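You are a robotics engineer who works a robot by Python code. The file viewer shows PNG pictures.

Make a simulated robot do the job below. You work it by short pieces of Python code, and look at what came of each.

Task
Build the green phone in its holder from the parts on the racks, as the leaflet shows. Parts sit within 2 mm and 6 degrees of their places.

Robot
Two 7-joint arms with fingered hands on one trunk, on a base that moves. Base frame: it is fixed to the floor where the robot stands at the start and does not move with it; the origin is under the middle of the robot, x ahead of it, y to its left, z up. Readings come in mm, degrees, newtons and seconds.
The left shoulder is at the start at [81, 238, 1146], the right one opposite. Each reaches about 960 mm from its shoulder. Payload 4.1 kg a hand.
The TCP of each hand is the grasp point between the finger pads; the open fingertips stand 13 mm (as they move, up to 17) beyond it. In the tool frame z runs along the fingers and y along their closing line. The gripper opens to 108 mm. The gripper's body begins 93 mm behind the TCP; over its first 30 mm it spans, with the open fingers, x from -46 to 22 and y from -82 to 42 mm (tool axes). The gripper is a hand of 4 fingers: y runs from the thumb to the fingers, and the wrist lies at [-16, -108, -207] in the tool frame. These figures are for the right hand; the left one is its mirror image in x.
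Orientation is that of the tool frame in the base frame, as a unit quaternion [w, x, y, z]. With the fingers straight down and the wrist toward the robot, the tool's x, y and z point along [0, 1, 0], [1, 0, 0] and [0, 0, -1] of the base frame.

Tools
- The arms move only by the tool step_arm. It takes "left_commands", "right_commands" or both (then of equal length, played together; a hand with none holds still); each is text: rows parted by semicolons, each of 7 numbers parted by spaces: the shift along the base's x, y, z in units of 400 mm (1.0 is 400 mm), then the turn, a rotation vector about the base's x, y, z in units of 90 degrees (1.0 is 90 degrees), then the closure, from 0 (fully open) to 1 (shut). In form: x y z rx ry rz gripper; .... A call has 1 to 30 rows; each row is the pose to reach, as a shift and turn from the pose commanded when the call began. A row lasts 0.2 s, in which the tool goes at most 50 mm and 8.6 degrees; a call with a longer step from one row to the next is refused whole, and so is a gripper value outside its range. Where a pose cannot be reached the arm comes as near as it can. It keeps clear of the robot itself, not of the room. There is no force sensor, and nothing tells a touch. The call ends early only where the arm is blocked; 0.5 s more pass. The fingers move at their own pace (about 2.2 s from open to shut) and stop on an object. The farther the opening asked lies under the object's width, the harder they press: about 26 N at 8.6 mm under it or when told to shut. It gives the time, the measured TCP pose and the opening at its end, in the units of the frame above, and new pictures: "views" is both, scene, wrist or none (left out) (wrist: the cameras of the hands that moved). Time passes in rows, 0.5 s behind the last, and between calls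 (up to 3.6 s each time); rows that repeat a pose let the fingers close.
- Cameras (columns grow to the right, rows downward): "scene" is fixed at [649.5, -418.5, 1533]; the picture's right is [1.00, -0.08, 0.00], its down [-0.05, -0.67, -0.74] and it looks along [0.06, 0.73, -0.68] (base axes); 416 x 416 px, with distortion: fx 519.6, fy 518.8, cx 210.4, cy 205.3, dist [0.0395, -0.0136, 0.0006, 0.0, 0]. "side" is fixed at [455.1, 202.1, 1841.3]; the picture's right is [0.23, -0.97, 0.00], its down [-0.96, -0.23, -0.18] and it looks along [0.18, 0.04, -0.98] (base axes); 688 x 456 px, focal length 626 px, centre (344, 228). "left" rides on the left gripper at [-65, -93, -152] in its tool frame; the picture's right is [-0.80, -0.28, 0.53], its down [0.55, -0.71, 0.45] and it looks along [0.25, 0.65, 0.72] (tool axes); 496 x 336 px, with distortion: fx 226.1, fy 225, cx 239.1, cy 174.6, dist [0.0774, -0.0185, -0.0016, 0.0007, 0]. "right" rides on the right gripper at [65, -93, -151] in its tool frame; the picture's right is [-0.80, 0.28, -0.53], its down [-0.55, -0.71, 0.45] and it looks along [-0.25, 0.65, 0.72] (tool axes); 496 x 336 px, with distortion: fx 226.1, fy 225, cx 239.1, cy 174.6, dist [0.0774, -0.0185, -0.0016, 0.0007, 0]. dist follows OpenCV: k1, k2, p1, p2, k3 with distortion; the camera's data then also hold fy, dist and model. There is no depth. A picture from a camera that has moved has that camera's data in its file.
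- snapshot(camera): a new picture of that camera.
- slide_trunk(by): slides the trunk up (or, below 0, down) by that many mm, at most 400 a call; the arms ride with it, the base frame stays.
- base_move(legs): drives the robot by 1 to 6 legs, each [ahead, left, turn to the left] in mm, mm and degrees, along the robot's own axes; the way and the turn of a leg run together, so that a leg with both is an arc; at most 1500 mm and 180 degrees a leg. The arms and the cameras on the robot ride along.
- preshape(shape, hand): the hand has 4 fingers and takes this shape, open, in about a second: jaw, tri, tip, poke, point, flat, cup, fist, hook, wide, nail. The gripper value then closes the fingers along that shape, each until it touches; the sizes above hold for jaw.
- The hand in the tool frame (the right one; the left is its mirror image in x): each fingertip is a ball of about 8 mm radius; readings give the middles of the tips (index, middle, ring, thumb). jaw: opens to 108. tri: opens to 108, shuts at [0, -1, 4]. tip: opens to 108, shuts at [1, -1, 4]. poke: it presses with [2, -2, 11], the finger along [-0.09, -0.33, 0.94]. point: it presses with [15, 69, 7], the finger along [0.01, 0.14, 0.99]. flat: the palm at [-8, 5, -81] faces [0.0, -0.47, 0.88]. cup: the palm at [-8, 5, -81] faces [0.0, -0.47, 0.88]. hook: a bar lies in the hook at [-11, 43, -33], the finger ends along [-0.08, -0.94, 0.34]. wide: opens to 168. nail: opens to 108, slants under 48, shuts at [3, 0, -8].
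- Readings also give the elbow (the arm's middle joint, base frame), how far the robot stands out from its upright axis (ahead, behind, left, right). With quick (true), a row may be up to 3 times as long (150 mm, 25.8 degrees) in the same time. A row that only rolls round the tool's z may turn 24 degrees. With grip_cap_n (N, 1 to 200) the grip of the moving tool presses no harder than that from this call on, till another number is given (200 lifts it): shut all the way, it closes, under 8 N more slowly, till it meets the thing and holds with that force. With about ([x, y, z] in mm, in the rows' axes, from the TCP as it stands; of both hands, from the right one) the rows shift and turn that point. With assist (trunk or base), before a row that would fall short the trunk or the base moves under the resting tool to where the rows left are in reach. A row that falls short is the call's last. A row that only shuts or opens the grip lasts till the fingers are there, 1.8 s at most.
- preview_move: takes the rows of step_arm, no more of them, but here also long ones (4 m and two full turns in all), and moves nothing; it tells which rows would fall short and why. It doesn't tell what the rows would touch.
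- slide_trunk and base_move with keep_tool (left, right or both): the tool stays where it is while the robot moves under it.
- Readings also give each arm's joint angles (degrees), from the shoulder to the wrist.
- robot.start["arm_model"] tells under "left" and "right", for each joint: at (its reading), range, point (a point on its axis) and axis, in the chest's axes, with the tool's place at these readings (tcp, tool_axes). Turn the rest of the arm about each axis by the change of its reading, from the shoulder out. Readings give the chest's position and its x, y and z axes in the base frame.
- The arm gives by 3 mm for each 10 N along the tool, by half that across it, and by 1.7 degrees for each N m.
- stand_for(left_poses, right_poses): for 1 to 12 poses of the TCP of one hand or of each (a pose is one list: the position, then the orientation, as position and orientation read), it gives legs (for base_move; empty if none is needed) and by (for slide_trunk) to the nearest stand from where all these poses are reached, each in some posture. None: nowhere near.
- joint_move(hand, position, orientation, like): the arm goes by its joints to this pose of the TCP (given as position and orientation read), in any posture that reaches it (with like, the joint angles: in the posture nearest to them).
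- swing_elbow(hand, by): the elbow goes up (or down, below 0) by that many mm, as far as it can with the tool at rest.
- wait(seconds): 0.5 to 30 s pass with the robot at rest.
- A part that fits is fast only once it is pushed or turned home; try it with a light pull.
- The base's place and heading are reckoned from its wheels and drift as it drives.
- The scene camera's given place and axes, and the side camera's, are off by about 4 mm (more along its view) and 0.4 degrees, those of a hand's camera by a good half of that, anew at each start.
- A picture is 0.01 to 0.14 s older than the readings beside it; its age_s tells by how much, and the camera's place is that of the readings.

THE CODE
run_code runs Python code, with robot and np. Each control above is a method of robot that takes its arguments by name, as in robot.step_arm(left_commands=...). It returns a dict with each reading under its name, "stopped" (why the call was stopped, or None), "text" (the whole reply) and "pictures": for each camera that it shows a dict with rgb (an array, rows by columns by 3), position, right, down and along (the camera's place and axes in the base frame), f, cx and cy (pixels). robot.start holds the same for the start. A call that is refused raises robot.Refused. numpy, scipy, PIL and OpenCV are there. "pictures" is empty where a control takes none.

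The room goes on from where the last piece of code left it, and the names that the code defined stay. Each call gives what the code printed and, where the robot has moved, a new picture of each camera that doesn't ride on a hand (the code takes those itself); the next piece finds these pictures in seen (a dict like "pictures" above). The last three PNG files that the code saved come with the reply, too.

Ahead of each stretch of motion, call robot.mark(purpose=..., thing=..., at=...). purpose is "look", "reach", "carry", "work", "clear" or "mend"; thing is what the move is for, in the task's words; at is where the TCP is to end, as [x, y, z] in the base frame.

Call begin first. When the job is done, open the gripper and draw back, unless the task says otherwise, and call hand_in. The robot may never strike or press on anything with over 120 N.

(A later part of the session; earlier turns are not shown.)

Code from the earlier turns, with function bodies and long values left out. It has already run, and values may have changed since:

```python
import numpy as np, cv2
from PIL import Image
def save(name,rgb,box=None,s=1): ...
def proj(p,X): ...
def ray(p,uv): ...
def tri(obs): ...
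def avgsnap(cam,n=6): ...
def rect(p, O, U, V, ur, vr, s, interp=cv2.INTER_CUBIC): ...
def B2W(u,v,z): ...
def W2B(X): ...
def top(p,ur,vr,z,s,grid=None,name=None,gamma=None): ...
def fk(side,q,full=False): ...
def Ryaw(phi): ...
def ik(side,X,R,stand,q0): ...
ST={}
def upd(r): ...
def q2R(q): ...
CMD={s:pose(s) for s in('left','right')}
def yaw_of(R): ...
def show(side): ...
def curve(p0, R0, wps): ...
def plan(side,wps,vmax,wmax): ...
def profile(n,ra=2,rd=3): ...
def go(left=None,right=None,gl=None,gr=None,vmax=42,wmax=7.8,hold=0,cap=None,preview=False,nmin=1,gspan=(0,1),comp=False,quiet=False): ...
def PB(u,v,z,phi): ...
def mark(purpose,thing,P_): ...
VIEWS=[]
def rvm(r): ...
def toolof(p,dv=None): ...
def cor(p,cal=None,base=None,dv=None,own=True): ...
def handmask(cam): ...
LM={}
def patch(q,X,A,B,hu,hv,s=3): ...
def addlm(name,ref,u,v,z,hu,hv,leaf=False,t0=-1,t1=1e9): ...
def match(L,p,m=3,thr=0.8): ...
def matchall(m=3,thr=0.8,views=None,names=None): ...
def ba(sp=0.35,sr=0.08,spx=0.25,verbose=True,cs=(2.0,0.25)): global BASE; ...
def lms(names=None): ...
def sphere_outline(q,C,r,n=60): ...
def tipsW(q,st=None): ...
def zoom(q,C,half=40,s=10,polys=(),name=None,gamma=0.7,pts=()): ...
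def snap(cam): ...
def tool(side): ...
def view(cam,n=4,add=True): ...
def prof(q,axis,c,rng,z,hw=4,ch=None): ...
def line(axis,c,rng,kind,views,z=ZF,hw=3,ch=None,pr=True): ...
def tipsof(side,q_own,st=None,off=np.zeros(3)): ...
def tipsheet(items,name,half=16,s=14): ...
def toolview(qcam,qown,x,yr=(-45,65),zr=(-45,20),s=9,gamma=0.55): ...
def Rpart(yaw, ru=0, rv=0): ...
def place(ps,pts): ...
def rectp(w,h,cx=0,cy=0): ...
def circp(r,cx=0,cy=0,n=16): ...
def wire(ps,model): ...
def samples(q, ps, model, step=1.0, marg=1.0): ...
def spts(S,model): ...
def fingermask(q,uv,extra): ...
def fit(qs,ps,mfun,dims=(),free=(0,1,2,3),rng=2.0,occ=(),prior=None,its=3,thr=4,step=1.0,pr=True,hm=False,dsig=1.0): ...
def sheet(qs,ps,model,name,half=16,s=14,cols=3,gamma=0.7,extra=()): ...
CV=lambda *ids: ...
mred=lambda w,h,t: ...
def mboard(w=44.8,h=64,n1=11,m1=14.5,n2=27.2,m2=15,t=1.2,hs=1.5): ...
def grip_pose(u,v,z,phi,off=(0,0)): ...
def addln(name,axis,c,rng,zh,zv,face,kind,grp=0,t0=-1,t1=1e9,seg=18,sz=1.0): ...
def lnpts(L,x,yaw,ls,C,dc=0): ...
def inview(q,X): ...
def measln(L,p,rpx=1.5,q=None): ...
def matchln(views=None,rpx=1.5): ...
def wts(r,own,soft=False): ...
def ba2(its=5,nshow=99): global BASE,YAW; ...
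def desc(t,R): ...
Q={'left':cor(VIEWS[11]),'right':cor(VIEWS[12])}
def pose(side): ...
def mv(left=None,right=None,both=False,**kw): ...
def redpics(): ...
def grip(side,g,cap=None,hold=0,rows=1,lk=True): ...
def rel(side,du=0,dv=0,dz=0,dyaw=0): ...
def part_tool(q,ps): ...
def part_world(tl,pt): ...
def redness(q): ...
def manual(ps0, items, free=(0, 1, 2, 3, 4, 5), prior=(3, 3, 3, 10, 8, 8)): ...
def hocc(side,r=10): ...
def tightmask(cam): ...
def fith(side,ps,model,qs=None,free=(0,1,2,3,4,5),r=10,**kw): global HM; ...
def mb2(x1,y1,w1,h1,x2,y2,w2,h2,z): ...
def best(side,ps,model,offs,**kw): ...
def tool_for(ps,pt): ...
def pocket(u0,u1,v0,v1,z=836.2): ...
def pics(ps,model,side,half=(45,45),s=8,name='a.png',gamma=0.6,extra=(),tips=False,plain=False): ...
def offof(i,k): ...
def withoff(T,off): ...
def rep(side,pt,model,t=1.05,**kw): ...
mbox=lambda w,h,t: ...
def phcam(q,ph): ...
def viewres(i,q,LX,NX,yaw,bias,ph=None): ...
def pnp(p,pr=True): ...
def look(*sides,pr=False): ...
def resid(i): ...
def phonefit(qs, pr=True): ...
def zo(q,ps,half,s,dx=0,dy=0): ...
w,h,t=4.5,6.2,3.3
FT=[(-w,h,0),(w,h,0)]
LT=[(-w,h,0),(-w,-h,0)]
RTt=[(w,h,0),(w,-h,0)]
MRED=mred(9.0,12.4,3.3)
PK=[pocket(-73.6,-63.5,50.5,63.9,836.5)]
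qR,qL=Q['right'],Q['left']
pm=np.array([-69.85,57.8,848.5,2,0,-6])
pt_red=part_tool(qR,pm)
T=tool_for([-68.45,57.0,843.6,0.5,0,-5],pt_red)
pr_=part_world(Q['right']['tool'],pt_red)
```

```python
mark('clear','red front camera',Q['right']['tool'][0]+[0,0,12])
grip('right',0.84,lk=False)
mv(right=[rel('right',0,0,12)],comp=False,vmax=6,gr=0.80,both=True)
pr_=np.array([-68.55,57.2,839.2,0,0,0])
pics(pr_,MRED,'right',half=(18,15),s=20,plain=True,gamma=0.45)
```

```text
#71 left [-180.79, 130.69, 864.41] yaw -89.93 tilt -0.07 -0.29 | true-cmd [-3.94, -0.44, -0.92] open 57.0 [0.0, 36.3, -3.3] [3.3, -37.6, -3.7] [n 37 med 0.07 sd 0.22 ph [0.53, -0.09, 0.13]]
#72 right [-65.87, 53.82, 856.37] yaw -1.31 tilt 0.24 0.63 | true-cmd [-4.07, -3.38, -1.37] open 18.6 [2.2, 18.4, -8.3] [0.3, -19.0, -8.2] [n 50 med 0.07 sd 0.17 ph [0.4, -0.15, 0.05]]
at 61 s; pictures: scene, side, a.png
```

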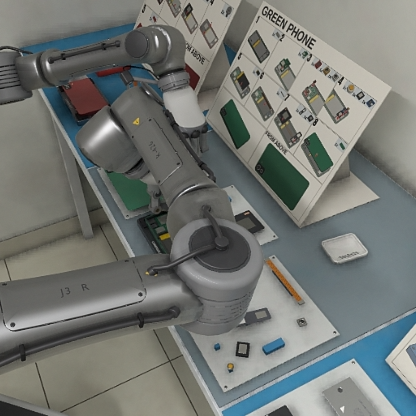

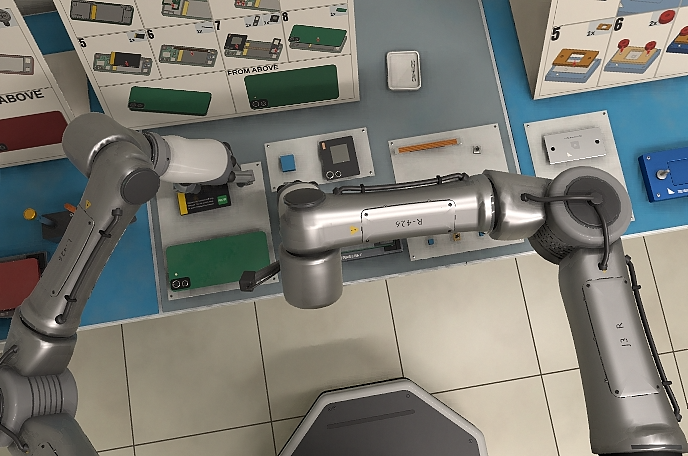

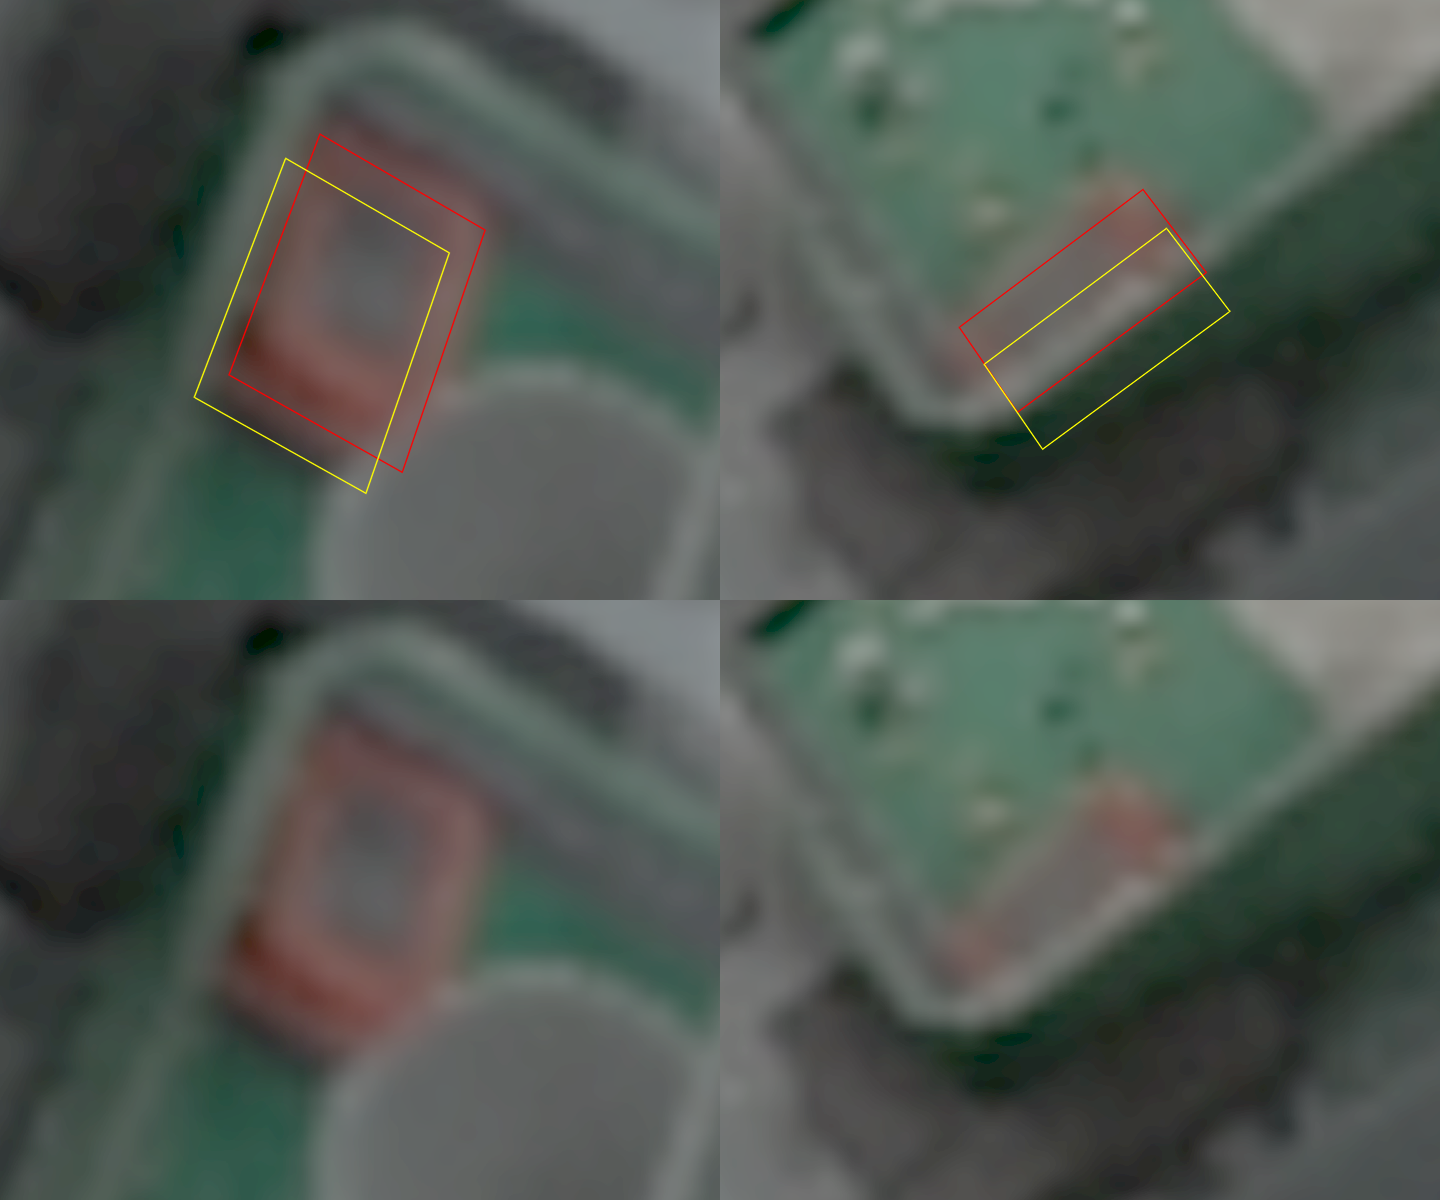

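```python
qR,qL=Q['right'],Q['left']
zR=zo(qR,pr_,(18,15),20); zL=zo(qL,pr_,(18,15),20,720)
NT=[(-w,-h,0),(w,-h,0)]; NB=[(-w,-h,-t),(w,-h,-t)]
it=[(qR,FT,zR(360,122)),(qR,FT,zR(470,182)),(qR,RTt,zR(497,235)),(qR,RTt,zR(462,340)),(qR,LT,zR(305,160)),(qR,LT,zR(258,290)),(qR,NT,zR(275,335)),(qR,NT,zR(380,398)),
    (qL,RTt,zL(1080,188)),(qL,RTt,zL(965,305)),(qL,NT,zL(1150,195)),(qL,NT,zL(1185,228)),(qL,FT,zL(935,365))]
pm=manual(pr_,it,prior=(2,2,2,5,8,8))
print(W2B(place(pm,[(x,y,-3.3) for x,y in rectp(9,12.4)])).round(2).tolist())
pf=fith('right',pm,[(rectp(9,12.4),0,0),(rectp(5,7.6),0,0)],rng=1.0,its=3,r=8,step=0.7,prior=[2,2,2,4,8,8])
pics(pm,MRED,'right',half=(18,15),s=20,gamma=0.45,extra=PK)
```

```text
manual [-69.27, 57.91, 841.73, 1.38, -7.13, -2.92] res [-0.0, -0.5, 2.0, 0.7, -0.3, -1.6, 1.3, -0.3, -0.0, -1.2, -2.0, -3.0, 4.8]
[[-73.47, 51.22, 839.02], [-64.48, 51.47, 839.46], [-64.74, 63.77, 837.9], [-73.72, 63.52, 837.47]]
pose [-68.99, 57.83, 840.82, 1.59, -5.65, -9.64] dims [] sd [0.16, 0.13, 0.21, 1.7, 2.1, 1.89] | n,med px [(71, 64, 0.25), (72, 67, 0.25)]
at 61 s; pictures: a.png
```

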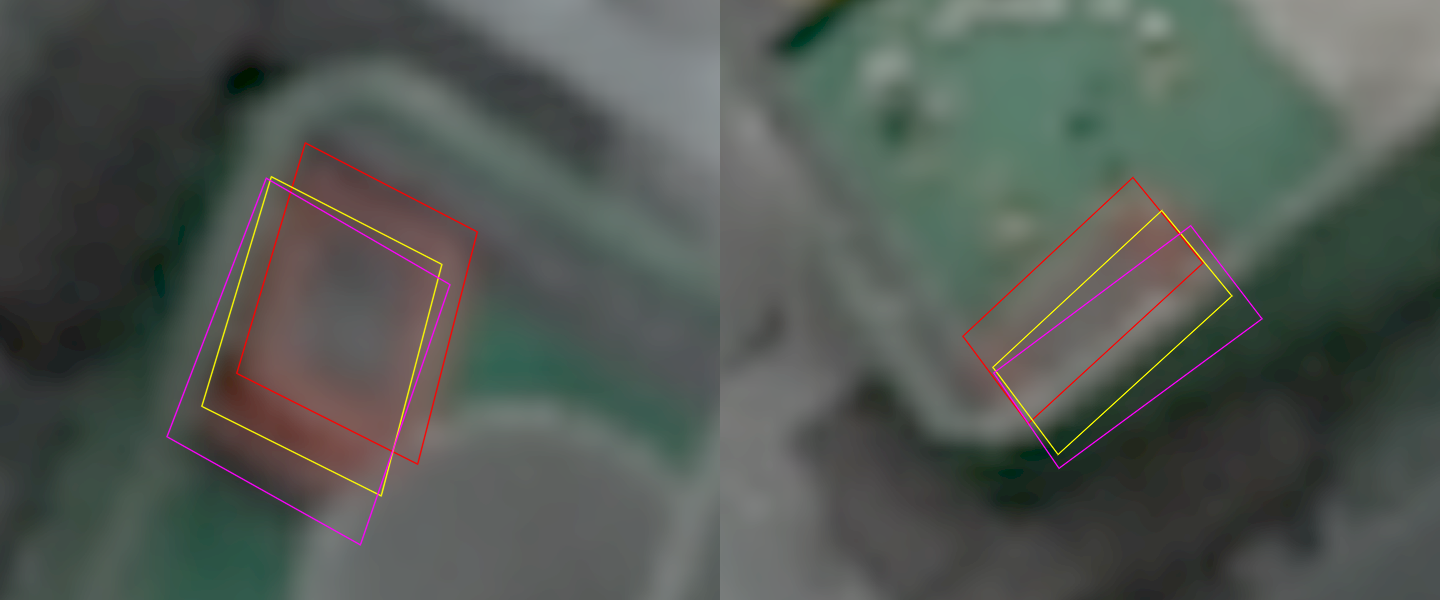

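```python
msil=lambda w,h,t:[(rectp(w,h),-t,0)]
ps_,ds2=fit(CV(5,8,2,3,4,0),[251,133,826,-8],msil,(13,13,3.3),rng=1.5)
mark('reach','silver camera',PB(251,133,860,-8))
mv(right=[PB(-55,55,875,-1),PB(45,70,890,-3)],vmax=35,gr=0.76)
q=Q['right']
qs=[q,cor(VIEWS[72]),Q['left']]
pf,_=fit(qs[:2],[-68.5,57.5,839.8,0],lambda:[(rectp(9,12.4),0,0),(rectp(5,7.6),0,0)],free=range(6),rng=1.2,step=0.7,prior=[2,2,2,4,8,8],occ=[(tipsof('right',qs[1])[3],9)])
pr_=np.array([-68.55,57.2,839.2,0,0,0])
a=[zoom(x,B2W(*pr_[:3]),15,16,wire(pr_,MRED),gamma=0.45) for x in qs]; b=[zoom(x,B2W(*pr_[:3]),15,16,gamma=0.45) for x in qs]
Image.fromarray(np.vstack([np.hstack(a),np.hstack(b)])).save('a.png')
top(q,(-85,-15),(-10,75),839.2,14,5,'b.png',gamma=0.5);
```

```text
pose [250.89, 134.04, 825.59, -11.31, 0.0, 0.0] dims [12.33, 12.31, 4.13] sd [0.08, 0.11, 0.24, 1.01, 0.22, 0.25, 0.35] | n,med px [(5, 44, 0.14), (8, 27, 0.76), (2, 35, 0.29), (3, 44, 0.15), (4, 41, 0.27), (0, 42, 0.16)]
#73 right [45.64, 71.68, 891.16] yaw -2.95 tilt -0.01 0.16 | true-cmd [-3.43, -1.71, -0.21] open 24.7 [2.1, 19.3, -6.9] [0.9, -20.6, -8.8] [n 46 med 0.05 sd 0.21 ph [0.07, -0.15, -0.03]]
pose [-68.53, 57.28, 840.91, -2.03, 2.31, 9.06] dims [] sd [0.05, 0.11, 0.19, 0.72, 2.04, 2.58] | n,med px [(73, 62, 0.16), (72, 49, 0.3)]
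at 63 s; pictures: scene, side, a.png, b.png
```

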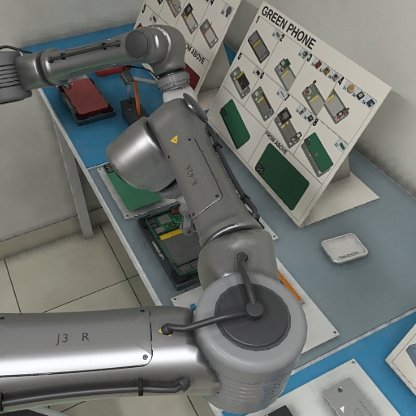

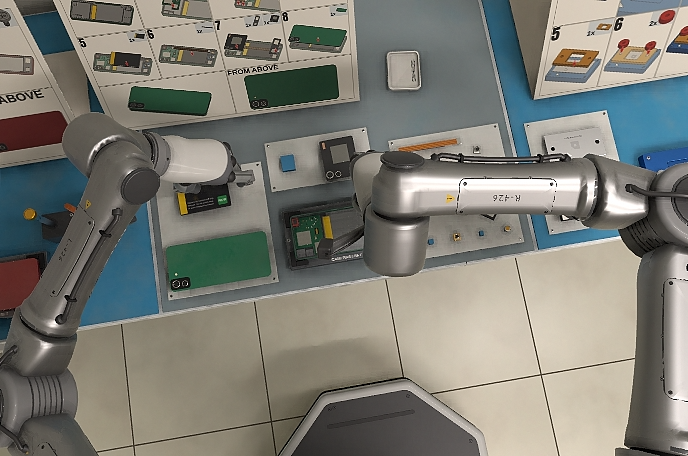

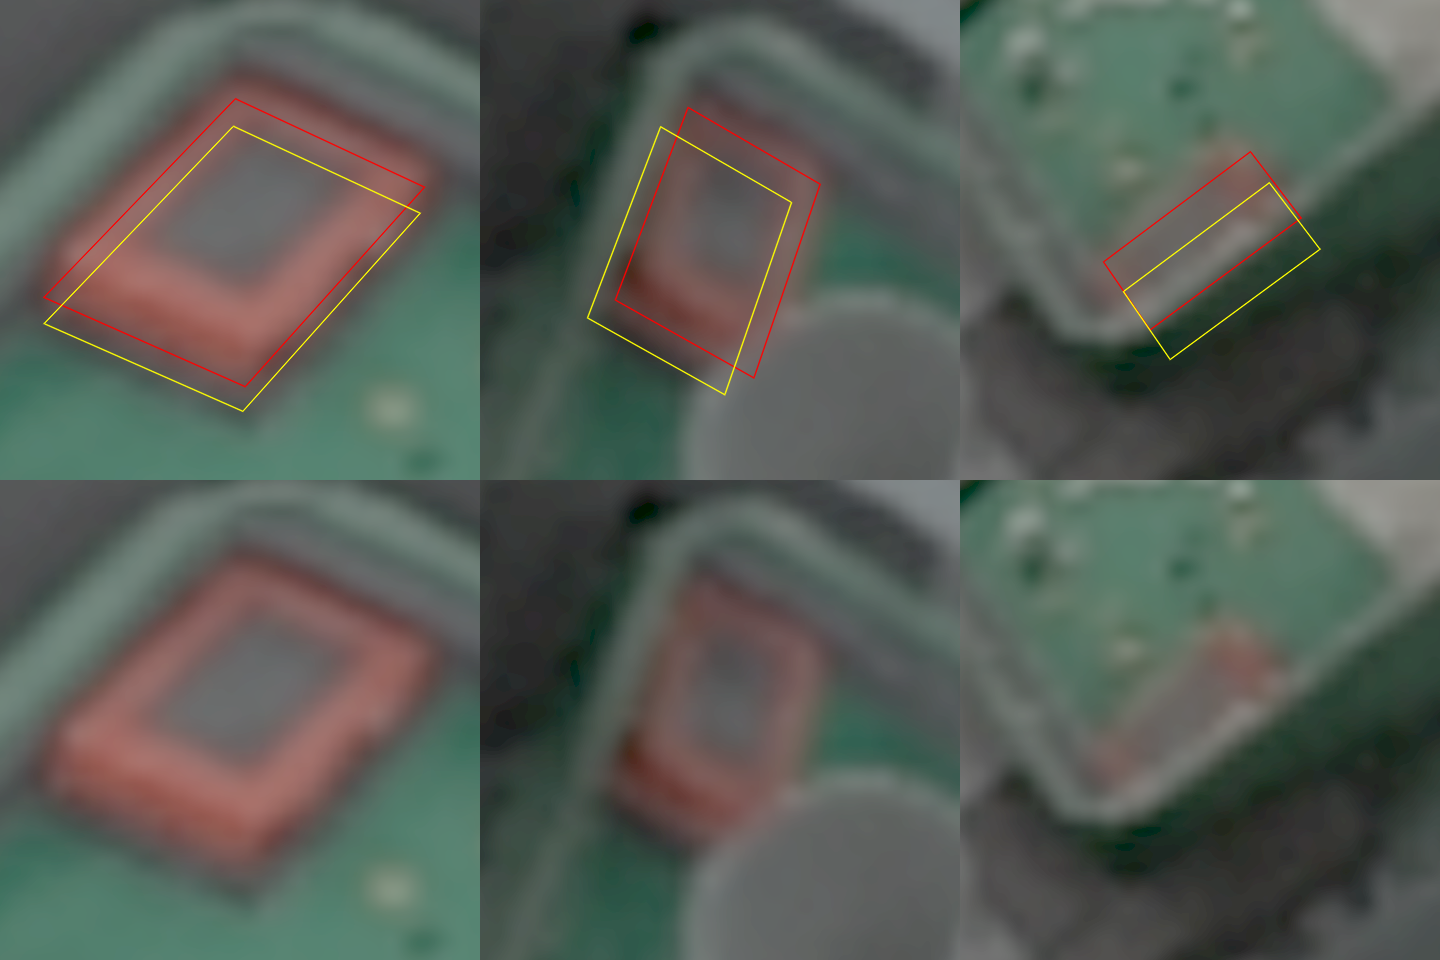

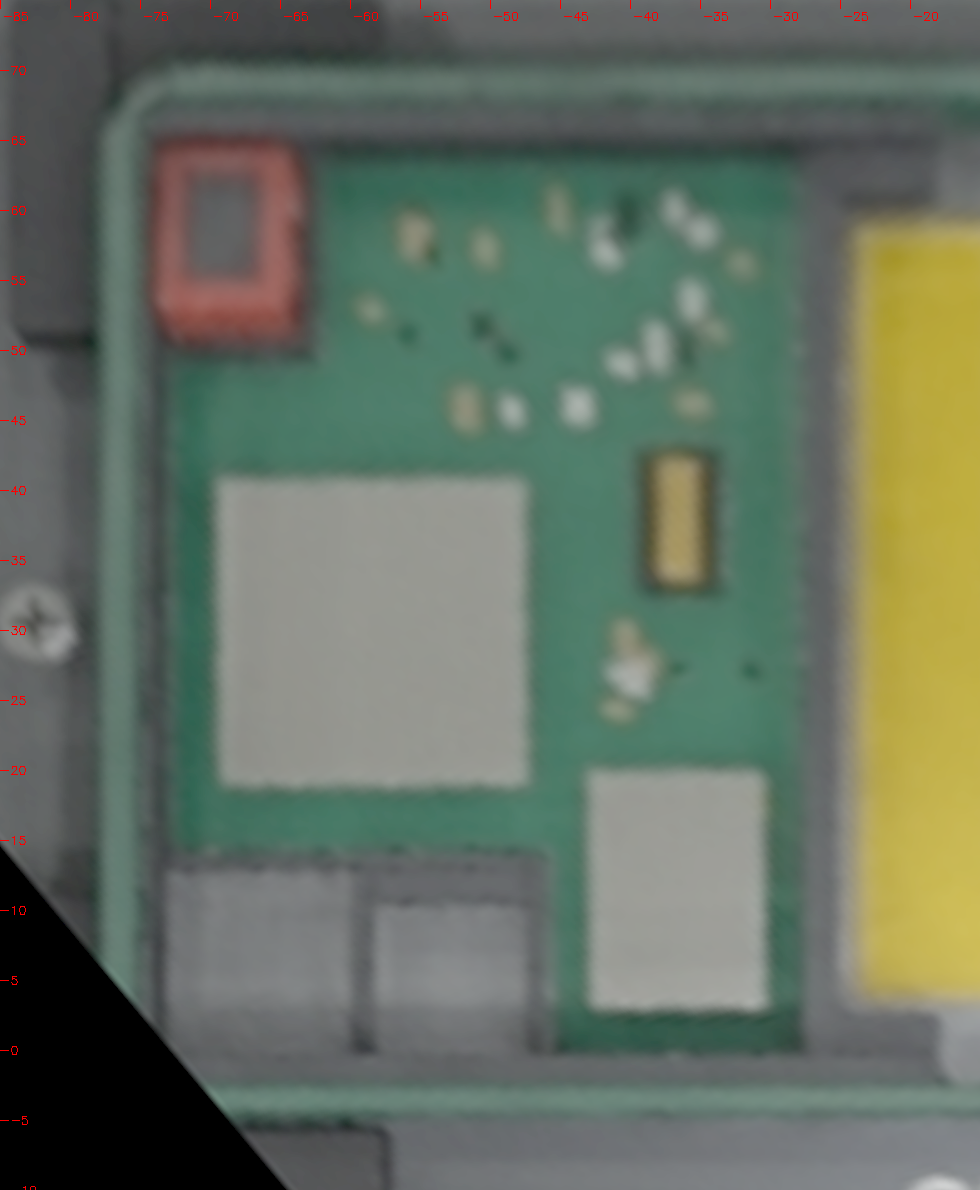

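```python
SDn=cor(dict(avgsnap('side',4),cam='side')); Lq=pnp(view('left'),False)
qs=[Q['right'],cor(VIEWS[72]),Lq,SDn]
ims=[top(x,(-82,-42),(14,72),839.2,9.5,5,gamma=0.45) for x in qs]
Image.fromarray(np.hstack(ims)).save('a.png')
for a in [('u',-73.7,(56,62),'+'),('u',-64.5,(56,62),'-'),('v',64.3,(-71,-66),'-'),('v',51.5,(-71,-66),'+'),('u',-71.5,(56,61),'-'),('u',-66.3,(56,61),'+'),('v',62,(-70.5,-67.5),'+'),('v',54.5,(-70.5,-67.5),'-')]:
    line(*a,qs,z=839.2,hw=2.2,ch=[1,-1,0])
for a in [('u',-69.5,(22,38),'+'),('u',-47.5,(22,38),'-'),('v',41,(-66,-50),'-'),('v',19,(-66,-50),'+')]:
    line(*a,qs,z=839.2,hw=2.2,ch=[1,0,0])
```

```text
u -73.7 + 73:(-0.25) -74.10 | -1:(-0.05) -74.50 | 72:(0.34) -73.50 | 74:(1.16) -72.00 |
u -64.5 - 73:(-0.20) -63.80 | -1:(-0.04) -63.20 | 72:(0.39) -63.30 | 74:(1.21) -62.75 |
v 64.3 - 74:(-0.00) 65.05 | -1:(0.21) 65.80 | 73:(0.40) 64.95 | 72:(0.60) 65.00 |
v 51.5 + 74:(-0.07) 50.80 | -1:(0.20) 50.75 | 73:(0.34) 51.05 | 72:(0.53) 50.60 |
u -71.5 - 73:(-0.23) -71.75 | -1:(-0.05) -70.75 | 72:(0.35) -70.75 | 74:(1.17) -73.70 |
u -66.3 + 73:(-0.21) -66.40 | -1:(-0.04) -66.80 | 72:(0.38) -66.05 | 74:(1.20) -65.95 |
v 62 + 74:(-0.01) 62.05 | -1:(0.21) 61.10 | 73:(0.39) 62.60 | 72:(0.59) 62.05 |
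v 54.5 - 74:(-0.06) 54.20 | -1:(0.20) 54.40 | 73:(0.35) 54.80 | 72:(0.54) 54.80 |
u -69.5 + 73:(-0.22) -69.45 | -1:(-0.05) -69.60 | 72:(0.36) -70.20 | 74:(1.18) -71.25 |
u -47.5 - 73:(-0.12) -47.45 | -1:(-0.03) -47.70 | 72:(0.49) -45.30 | 74:(1.31) -49.00 |
v 41 - 74:(-0.14) 41.00 | -1:(0.19) 40.70 | 73:(0.29) 40.80 | 72:(0.46) 39.95 |
v 19 + 74:(-0.26) 19.25 | -1:(0.17) 18.35 | 73:(0.18) 18.90 | 72:(0.33) 18.05 |
at 63 s; pictures: a.png
```

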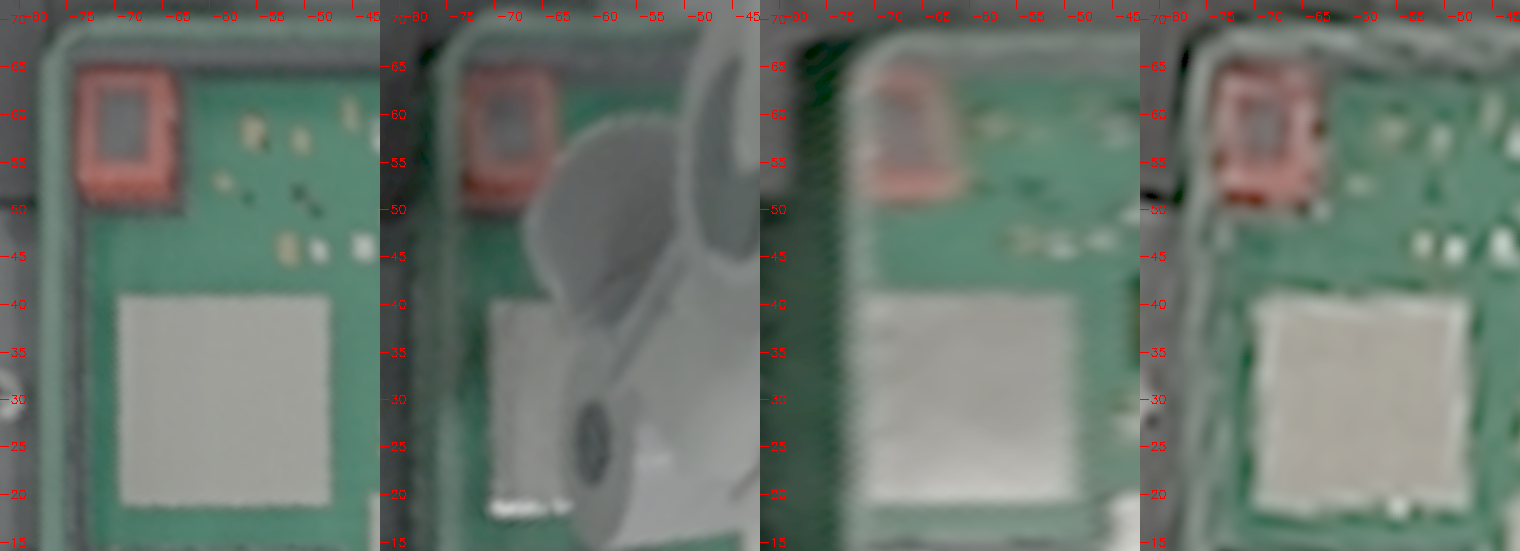

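```python
q73=Q['right']; qs=[q73,Lq,SDn]
for a in [('u',-59.4,(3,9),'dark'),('u',-46.7,(3,9),'dark'),('v',14.2,(-70,-63),'dark'),('v',13.7,(-70,-63),'-'),('v',11.3,(-57,-50),'-'),('u',-60.2,(3,9),'-'),('u',-58.8,(3,9),'+'),('u',-47.6,(3,9),'-'),('u',-73.7,(3,10),'+')]:
    line(*a,qs,z=836.5,hw=1.8)
line('v',-0.3,(-70,-50),'+',qs,z=840.5,hw=1.8); line('v',64.7,(-58,-32),'-',qs,z=836.9,hw=1.8,ch=[0,1,0])
line('v',-3.3,(-68,-30),'light',qs,z=842.3,hw=2.5,ch=[-.5,1,0]);line('v',68.3,(-68,-30),'light',qs,z=842.3,hw=2.5,ch=[-.5,1,0]);line('u',-76,(10,50),'light',qs,z=842.3,hw=2.5,ch=[-.5,1,0])
Gs=grip_pose(251,134,850,-11,(2,1))
mark('reach','silver camera',Gs)
mv(right=[PB(160,105,890,-7),PB(235,130,872,-10),Gs],vmax=38,gr=0.77)
q=Q['right']
ps_,ds2=fit([q]+CV(5,2,3),ps_,msil,(12.6,12.6,4),rng=1.5)
a=[zoom(q,B2W(*ps_[:3]),16,20,wire(ps_,msil(*ds2))),zoom(q,B2W(*ps_[:3]),16,20)]
Image.fromarray(np.hstack(a)).save('a.png'); save('b.png',q['rgb'],None,2.5)
```

```text
u -59.4 dark 73:(-0.17) -59.55 | -1:(-0.04) -59.90 | 74:(1.22) -59.35 |
u -46.7 dark 73:(-0.11) -44.90 | -1:(-0.02) -46.90 | 74:(1.30) -46.55 |
v 14.2 dark 74:(-0.29) 13.75 | 73:(0.15) 14.25 | -1:(0.16) 14.30 |
v 13.7 - 74:(-0.29) 12.70 | 73:(0.15) 13.10 | -1:(0.16) 12.95 |
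v 11.3 - 74:(-0.30) 10.25 | 73:(0.14) 10.65 | -1:(0.16) 10.60 |
u -60.2 - 73:(-0.18) -60.50 | -1:(-0.04) -60.95 | 74:(1.22) -60.80 |
u -58.8 + 73:(-0.17) -58.70 | -1:(-0.04) -58.90 | 74:(1.23) -57.75 |
u -47.6 - 73:(-0.12) -47.85 | -1:(-0.03) -48.05 | 74:(1.29) -48.25 |
u -73.7 + -1:(-0.05) -73.80 | 74:(1.14) -73.55 |
v -0.3 + 74:(-0.38) 0.85 | -1:(0.15) -0.50 |
v 64.7 - 74:(0.00) 65.00 | -1:(0.21) 63.80 | 73:(0.40) 64.35 |
v -3.3 light 74:(-0.40) -5.80 | -1:(0.15) -3.65 |
v 68.3 light 74:(0.02) 67.50 | -1:(0.22) 67.50 | 73:(0.43) 67.75 |
u -76 light 73:(-0.26) -75.75 | -1:(-0.05) -75.75 | 74:(1.17) -73.50 |
#75 right [253.14, 133.81, 846.67] yaw -11.06 tilt 0.19 0.30 | true-cmd [-3.07, -0.53, -3.54] open 23.6 [2.1, 19.3, -6.9] [0.9, -20.6, -8.8] [n 7 med 0.02 sd 0.73 ph [0.4, -0.15, 0.05]]
pose [250.99, 133.84, 826.55, -10.27, 0.0, 0.0] dims [12.13, 12.24, 5.16] sd [0.07, 0.1, 0.3, 0.8, 0.22, 0.28, 0.53] | n,med px [(75, 32, 0.13), (5, 44, 0.19), (2, 35, 0.26), (3, 44, 0.12)]
at 65 s; pictures: scene, side, a.png, b.png
```

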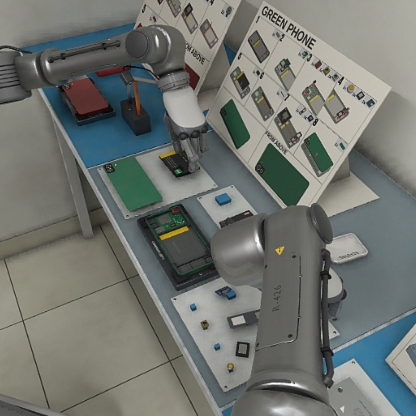

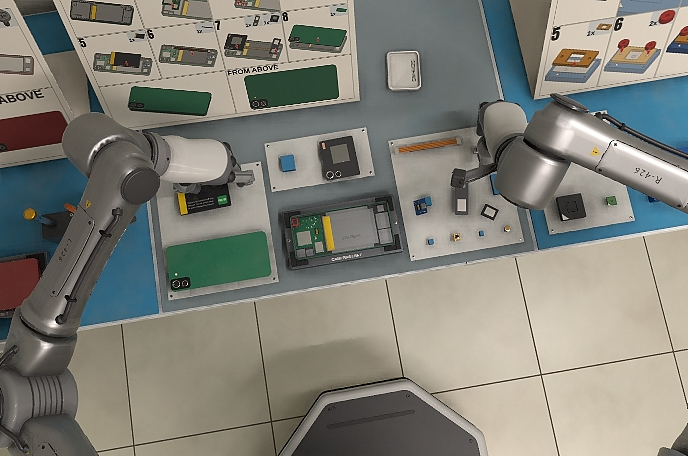

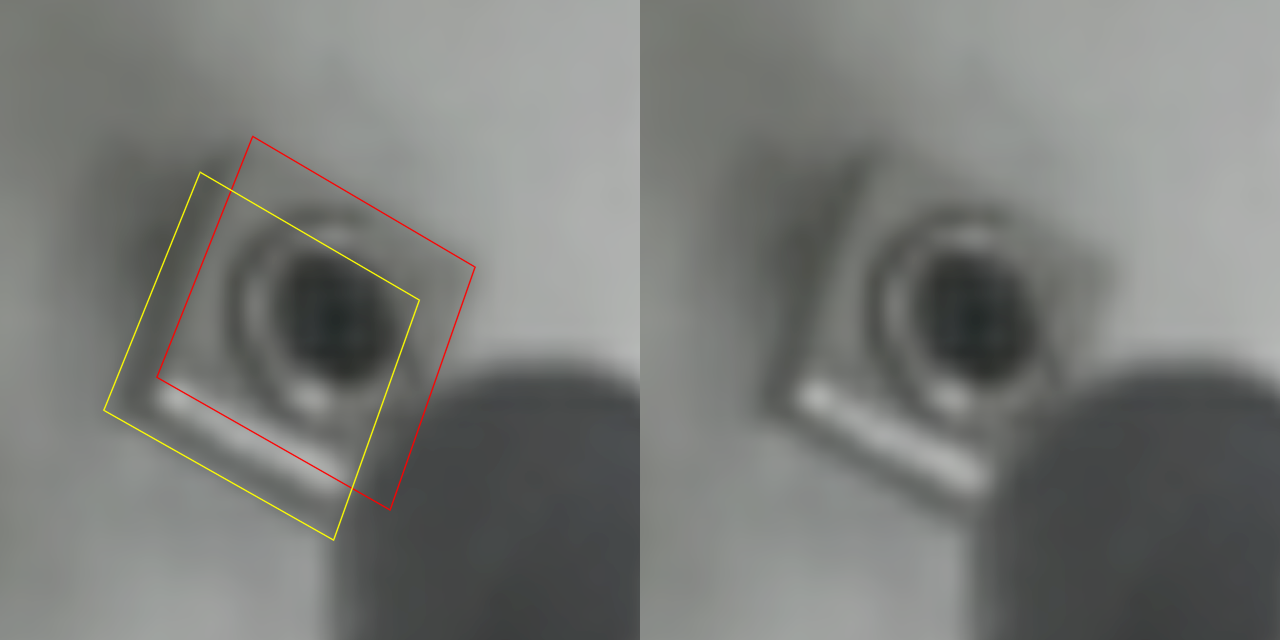

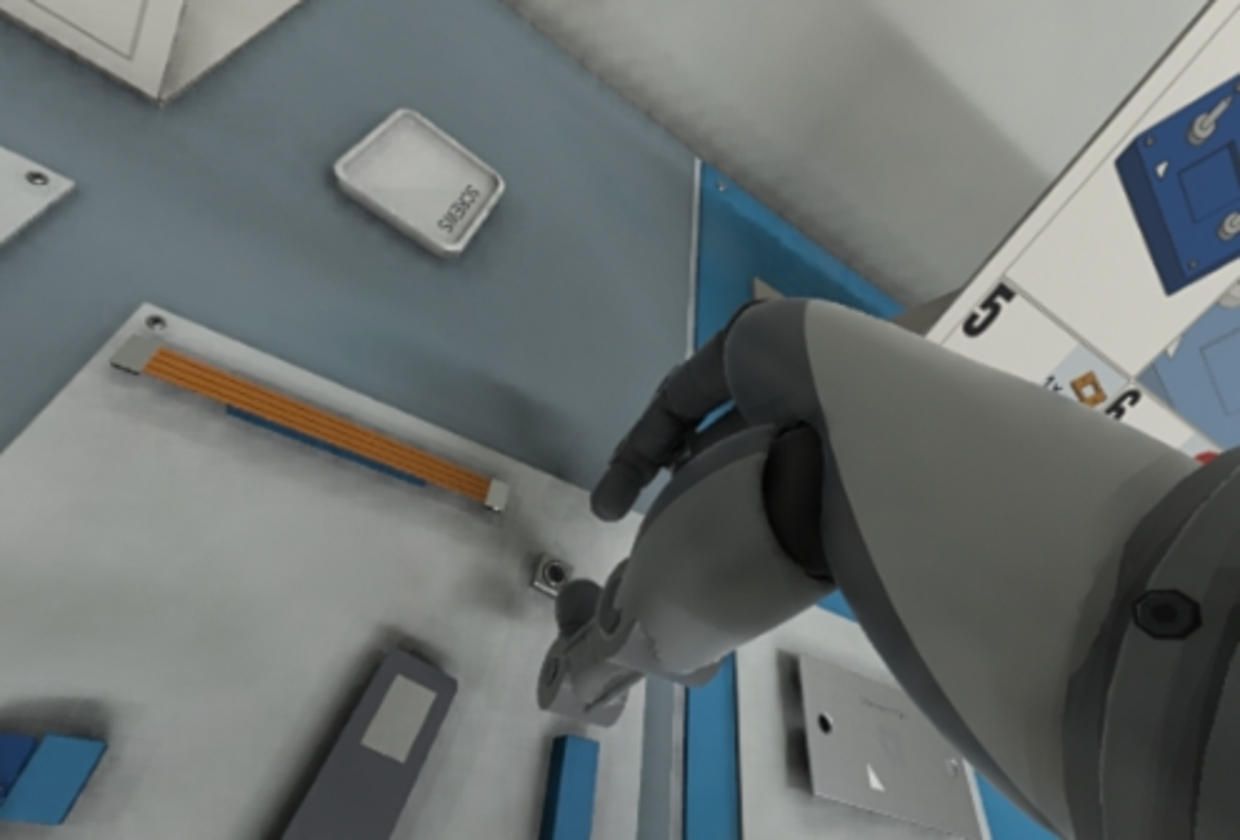

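```python
_patch0=patch
def match(L,p,m=3,thr=0.8):
    r=cor(VIEWS[L['ref']]); n=np.cross(L['A'],L['B']); d=ray(r,L['uv'])[0]
    X=r['position']+d*((L['X']-r['position'])@n)/(d@n)
    q=cor(p); I,bad=patch(q,X,L['A'],L['B'],L['hu']+m,L['hv']+m)
    if I is None or bad.mean()>0.6: return None
    T,_=patch(r,X,L['A'],L['B'],L['hu'],L['hv'])
    if T is None: return None
    mm=lambda c:0.1/np.sqrt(abs(np.linalg.det(proj(c,[X+.1*L['A'],X+.1*L['B']])-proj(c,X))))
    s2=mm(r)**2-mm(q)**2
    if s2>0.1: I=cv2.GaussianBlur(I,(0,0),3*0.6*np.sqrt(s2))
    res=cv2.matchTemplate(I,T,cv2.TM_CCOEFF_NORMED); _,sc,_,(x,y)=cv2.minMaxLoc(res)
    if sc<thr or x in(0,res.shape[1]-1) or y in(0,res.shape[0]-1): return None
    if bad[y:y+T.shape[0],x:x+T.shape[1]].any(): return None
    z=res[y-1:y+2,x-1:x+2].astype(float)
    g=np.array([z[1,2]-z[1,0],z[2,1]-z[0,1]])/2; Hh=np.array([[z[1,2]-2*z[1,1]+z[1,0],(z[2,2]-z[2,0]-z[0,2]+z[0,0])/4],[0,z[2,1]-2*z[1,1]+z[0,1]]]); Hh[1,0]=Hh[0,1]
    o=np.clip(-np.linalg.solve(Hh,g),-1,1)
    du=(x+o[0]-(res.shape[1]-1)/2)/3; dv=-(y+o[1]-(res.shape[0]-1)/2)/3
    return proj(q,X+du*L['A']+dv*L['B'])[0],sc
def newlm(name,ref,u,v,z,hu,hv,views,thr=0.8,**kw):
    addlm(name,VIEWS[ref],u,v,z,hu,hv,**kw); L=LM[name]
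    for m in(5,2):
        matchall(m=m,thr=thr,views=[VIEWS[i] for i in set(views)|{ref}],names=[name])
        ob=[(cor(VIEWS[i]),o[0]) for i,o in L['obs'].items()]
        if len(ob)<3: print(name,'few'); LM.pop(name); return
        X,e=tri(ob); L['X']=X
    L['sd']=np.ones(3); print(name,W2B(X).round(2).tolist(),len(ob),np.abs(e).max())
V0=[0,1,2,3,4,5,7,8,9,10,11,24,26]
newlm('cabL',5,124,153.5,832.5,9,8,V0); newlm('cabR',5,220,153.5,832.5,9,8,V0); newlm('lcF',5,213,84,832.3,12,13,V0); newlm('tray',7,118,285,823,26,30,V0)
newlm('pedL',5,270,80,831,9,8,V0); newlm('pedS',5,229,-7,831,7,6,V0)
Q['right']=q=pnp(VIEWS[75]); resid(75); print(desc(*q['tool']),W2B(q['tool'][0])-W2B(CMD['right'][0]))
```

```text
cabL [124.06, 154.67, 832.01] 8 0.6
cabR [220.21, 154.66, 831.84] 5 0.3
lcF [213.33, 84.42, 831.61] 9 0.2
tray [117.05, 282.28, 827.34] 5 0.4
pedL [270.51, 80.79, 830.34] 5 0.2
pedS [230.05, -5.38, 824.79] 4 0.5
pnp 75 right [n 11 med 0.05 sd 0.53 ph [0.4, -0.15, 0.05]]
75 {'r1': [0.05, 0.14], 'cabL': [-0.41, 0.07], 'tray': [0.03, 0.38], 'rL': [-0.05], 'rF': [0.02, 0.04, 0.03, 0.04]}
[253.0, 133.88, 846.58] yaw -11.14 tilt 0.12 0.24 [-3.2 -0.5 -3.6]
at 65 s; pictures: none, as the robot has not moved
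```

```python
q=Q['right']; print(q['id'],q['info'],ST['right_opening'],ST['right_fingertips'], ST['right_position'] if 'right_position' in ST else list(ST))
save('a.png',q['rgb'],s=2)
sd=cor(dict(avgsnap('side',4),cam='side')); sc=cor(dict(avgsnap('scene',4),cam='scene'))
save('b.png',sd['rgb'],s=1.6)
ps=[251.0,133.9,826,-10.5,0,0]
T=tipsof('right',q)
zoom(q,B2W(*ps[:3]),(60,60),8,wire(ps,mbox(12.8,12.8,4))+[(sphere_outline(q,T[k],8),(0,255,255)) for k in(0,3)],name='c.png')
print([W2B(t).round(1) for t in T])
```

```text
75 [n 11 med 0.05 sd 0.53 ph [0.4, -0.15, 0.05]] 23.6 [[2.1, 19.3, -6.9], [-8.9, -3.8, -50.7], [-27.5, -7.5, -59.9], [0.9, -20.6, -8.8]] [821.8, 58.1, 847.3]
[array([254.7, 153.2, 853.5]), array([261.2, 128.3, 897.2]), array([278.8, 121.1, 906.3]), array([248.2, 113.8, 855.4])]
at 65 s; pictures: a.png, b.png, c.png
```

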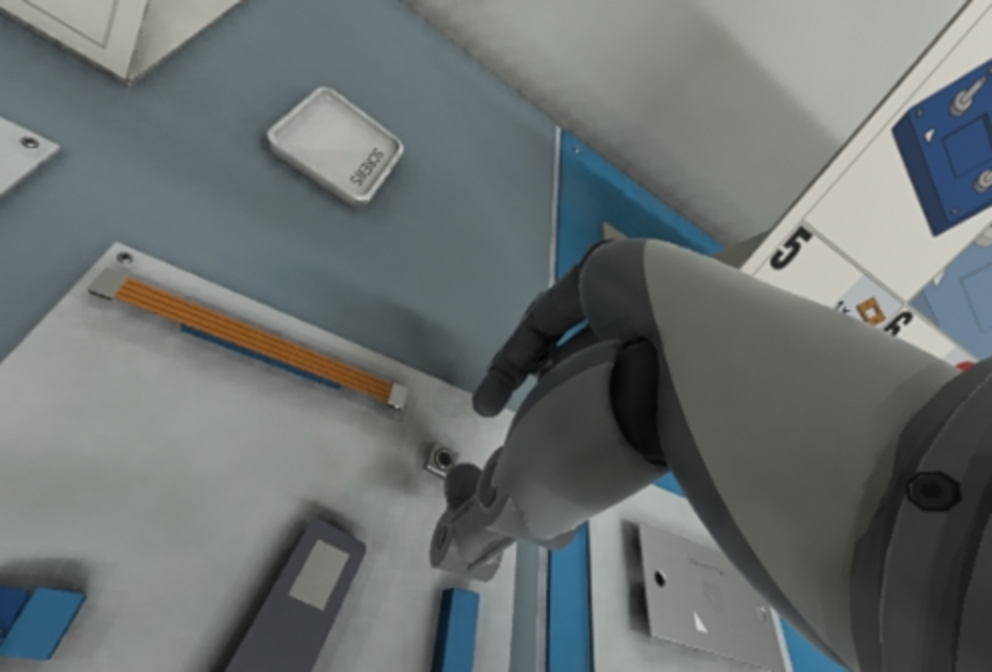

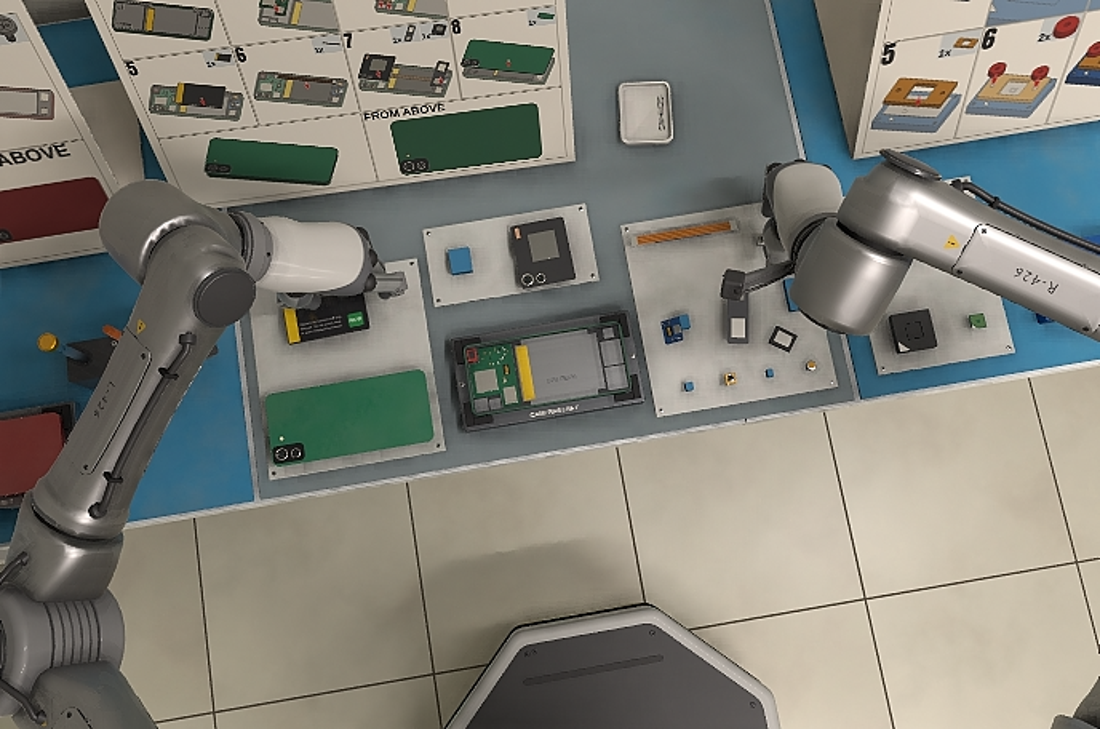

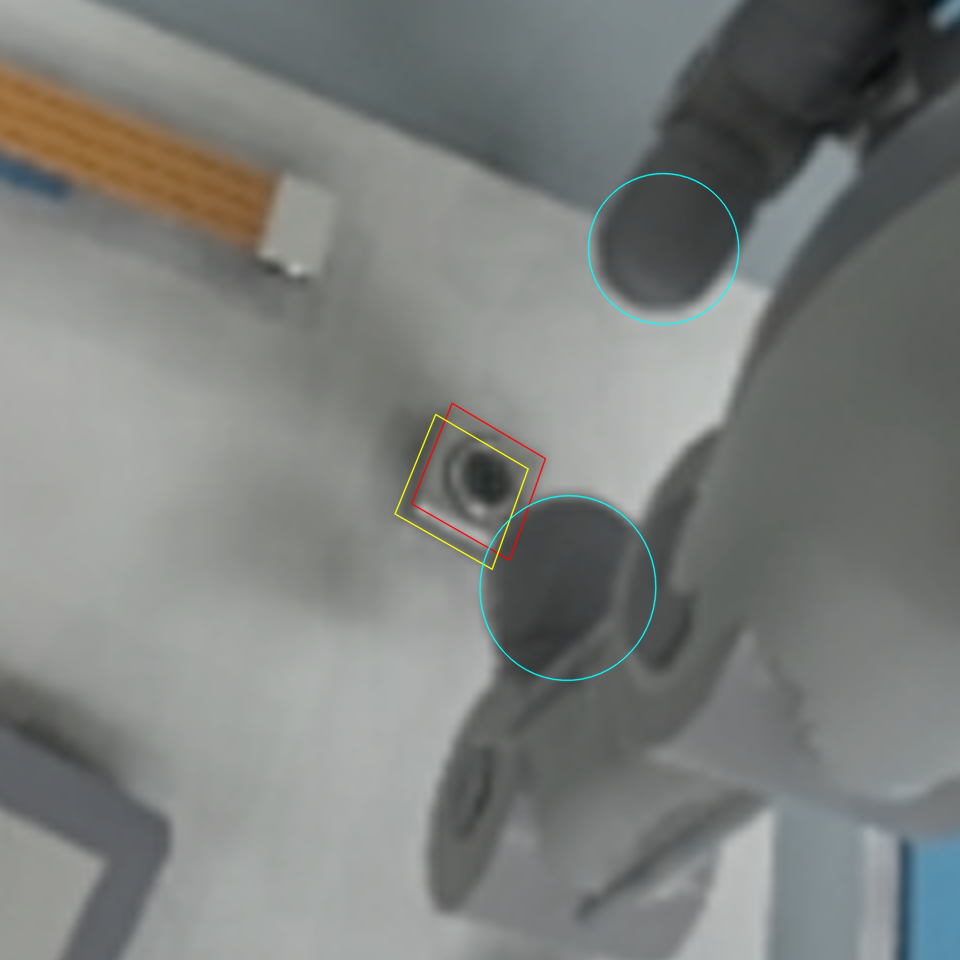

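```python
P=grip_pose(251,133.9,825.5,-10.5,(2,1))
mark('reach','silver camera',P)
r=mv(right=[P],vmax=12)
q=Q['right']; T=tipsof('right',q)
zoom(q,B2W(*ps[:3]),(60,60),8,wire(ps,mbox(12.8,12.8,4))+[(sphere_outline(q,T[k],8),(0,255,255)) for k in(0,3)],name='c.png')
print([W2B(t).round(1) for t in T], ST['right_position'], r['stopped'])
```

```text
#76 right [252.78, 131.37, 827.09] yaw -10.73 tilt -0.15 -0.32 | true-cmd [-3.2, -1.65, -2.04] open 23.6 [2.1, 19.3, -6.9] [0.9, -20.6, -8.8] [n 11 med 0.04 sd 0.53 ph [0.4, -0.15, 0.05]]
[array([254.3, 150.7, 833.9]), array([260.5, 126.1, 877.8]), array([278.1, 119. , 887.2]), array([248. , 111.3, 835.9])] [820.3, 58.5, 827.8] None
at 66 s; pictures: scene, side, c.png
```

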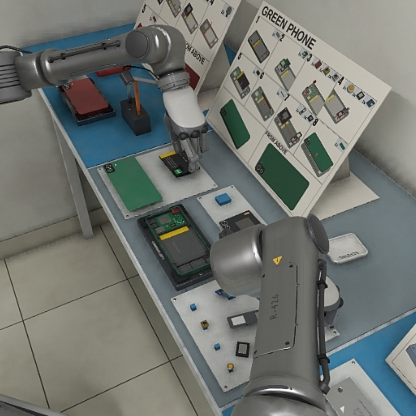

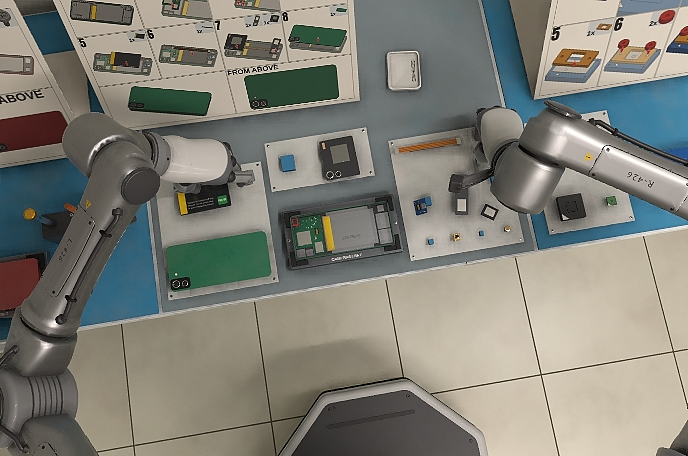

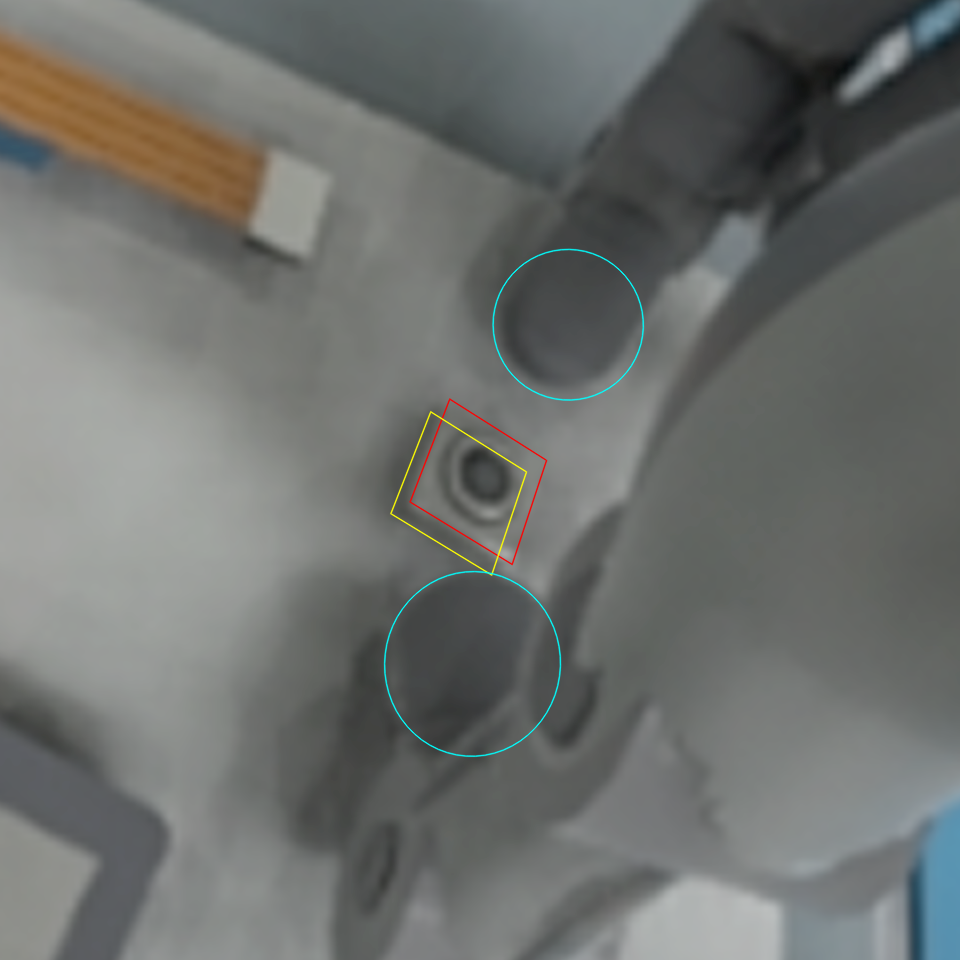

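```python
r=grip('right',1.0,cap=4.5)
q=Q['right']; T=tipsof('right',q)
zoom(q,B2W(*ps[:3]),(45,45),10,wire(ps,mbox(12.8,12.8,4))+[(sphere_outline(q,T[k],8),(0,255,255)) for k in(0,3)],name='c.png')
zoom(q,B2W(*ps[:3]),(45,45),10,name='b.png')
print([W2B(t).round(1) for t in T], ST['right_position'], r['stopped'])
```

```text
#77 left [-181.04, 130.65, 864.58] yaw -89.94 tilt -0.10 -0.28 | true-cmd [-4.2, -0.49, -0.75] open 57.0 [0.0, 36.3, -3.3] [3.3, -37.6, -3.7] [n 61 med 0.09 sd 0.14 ph [0.36, -0.02, 0.14]]
#78 right [252.5, 131.16, 827.88] yaw -10.71 tilt -0.21 -0.25 | true-cmd [-3.48, -1.85, -1.25] open 2.2 [3.5, 9.5, -5.4] [1.0, -12.1, -7.9] [n 11 med 0.03 sd 0.53 ph [0.4, -0.15, 0.05]]
[array([250.8, 141.2, 833.2]), array([259. , 125.8, 885.2]), array([276.8, 118.4, 892.8]), array([249.2, 119.5, 835.8])] [819.8, 57.9, 829.0] None
at 68 s; pictures: scene, side, c.png, b.png
```

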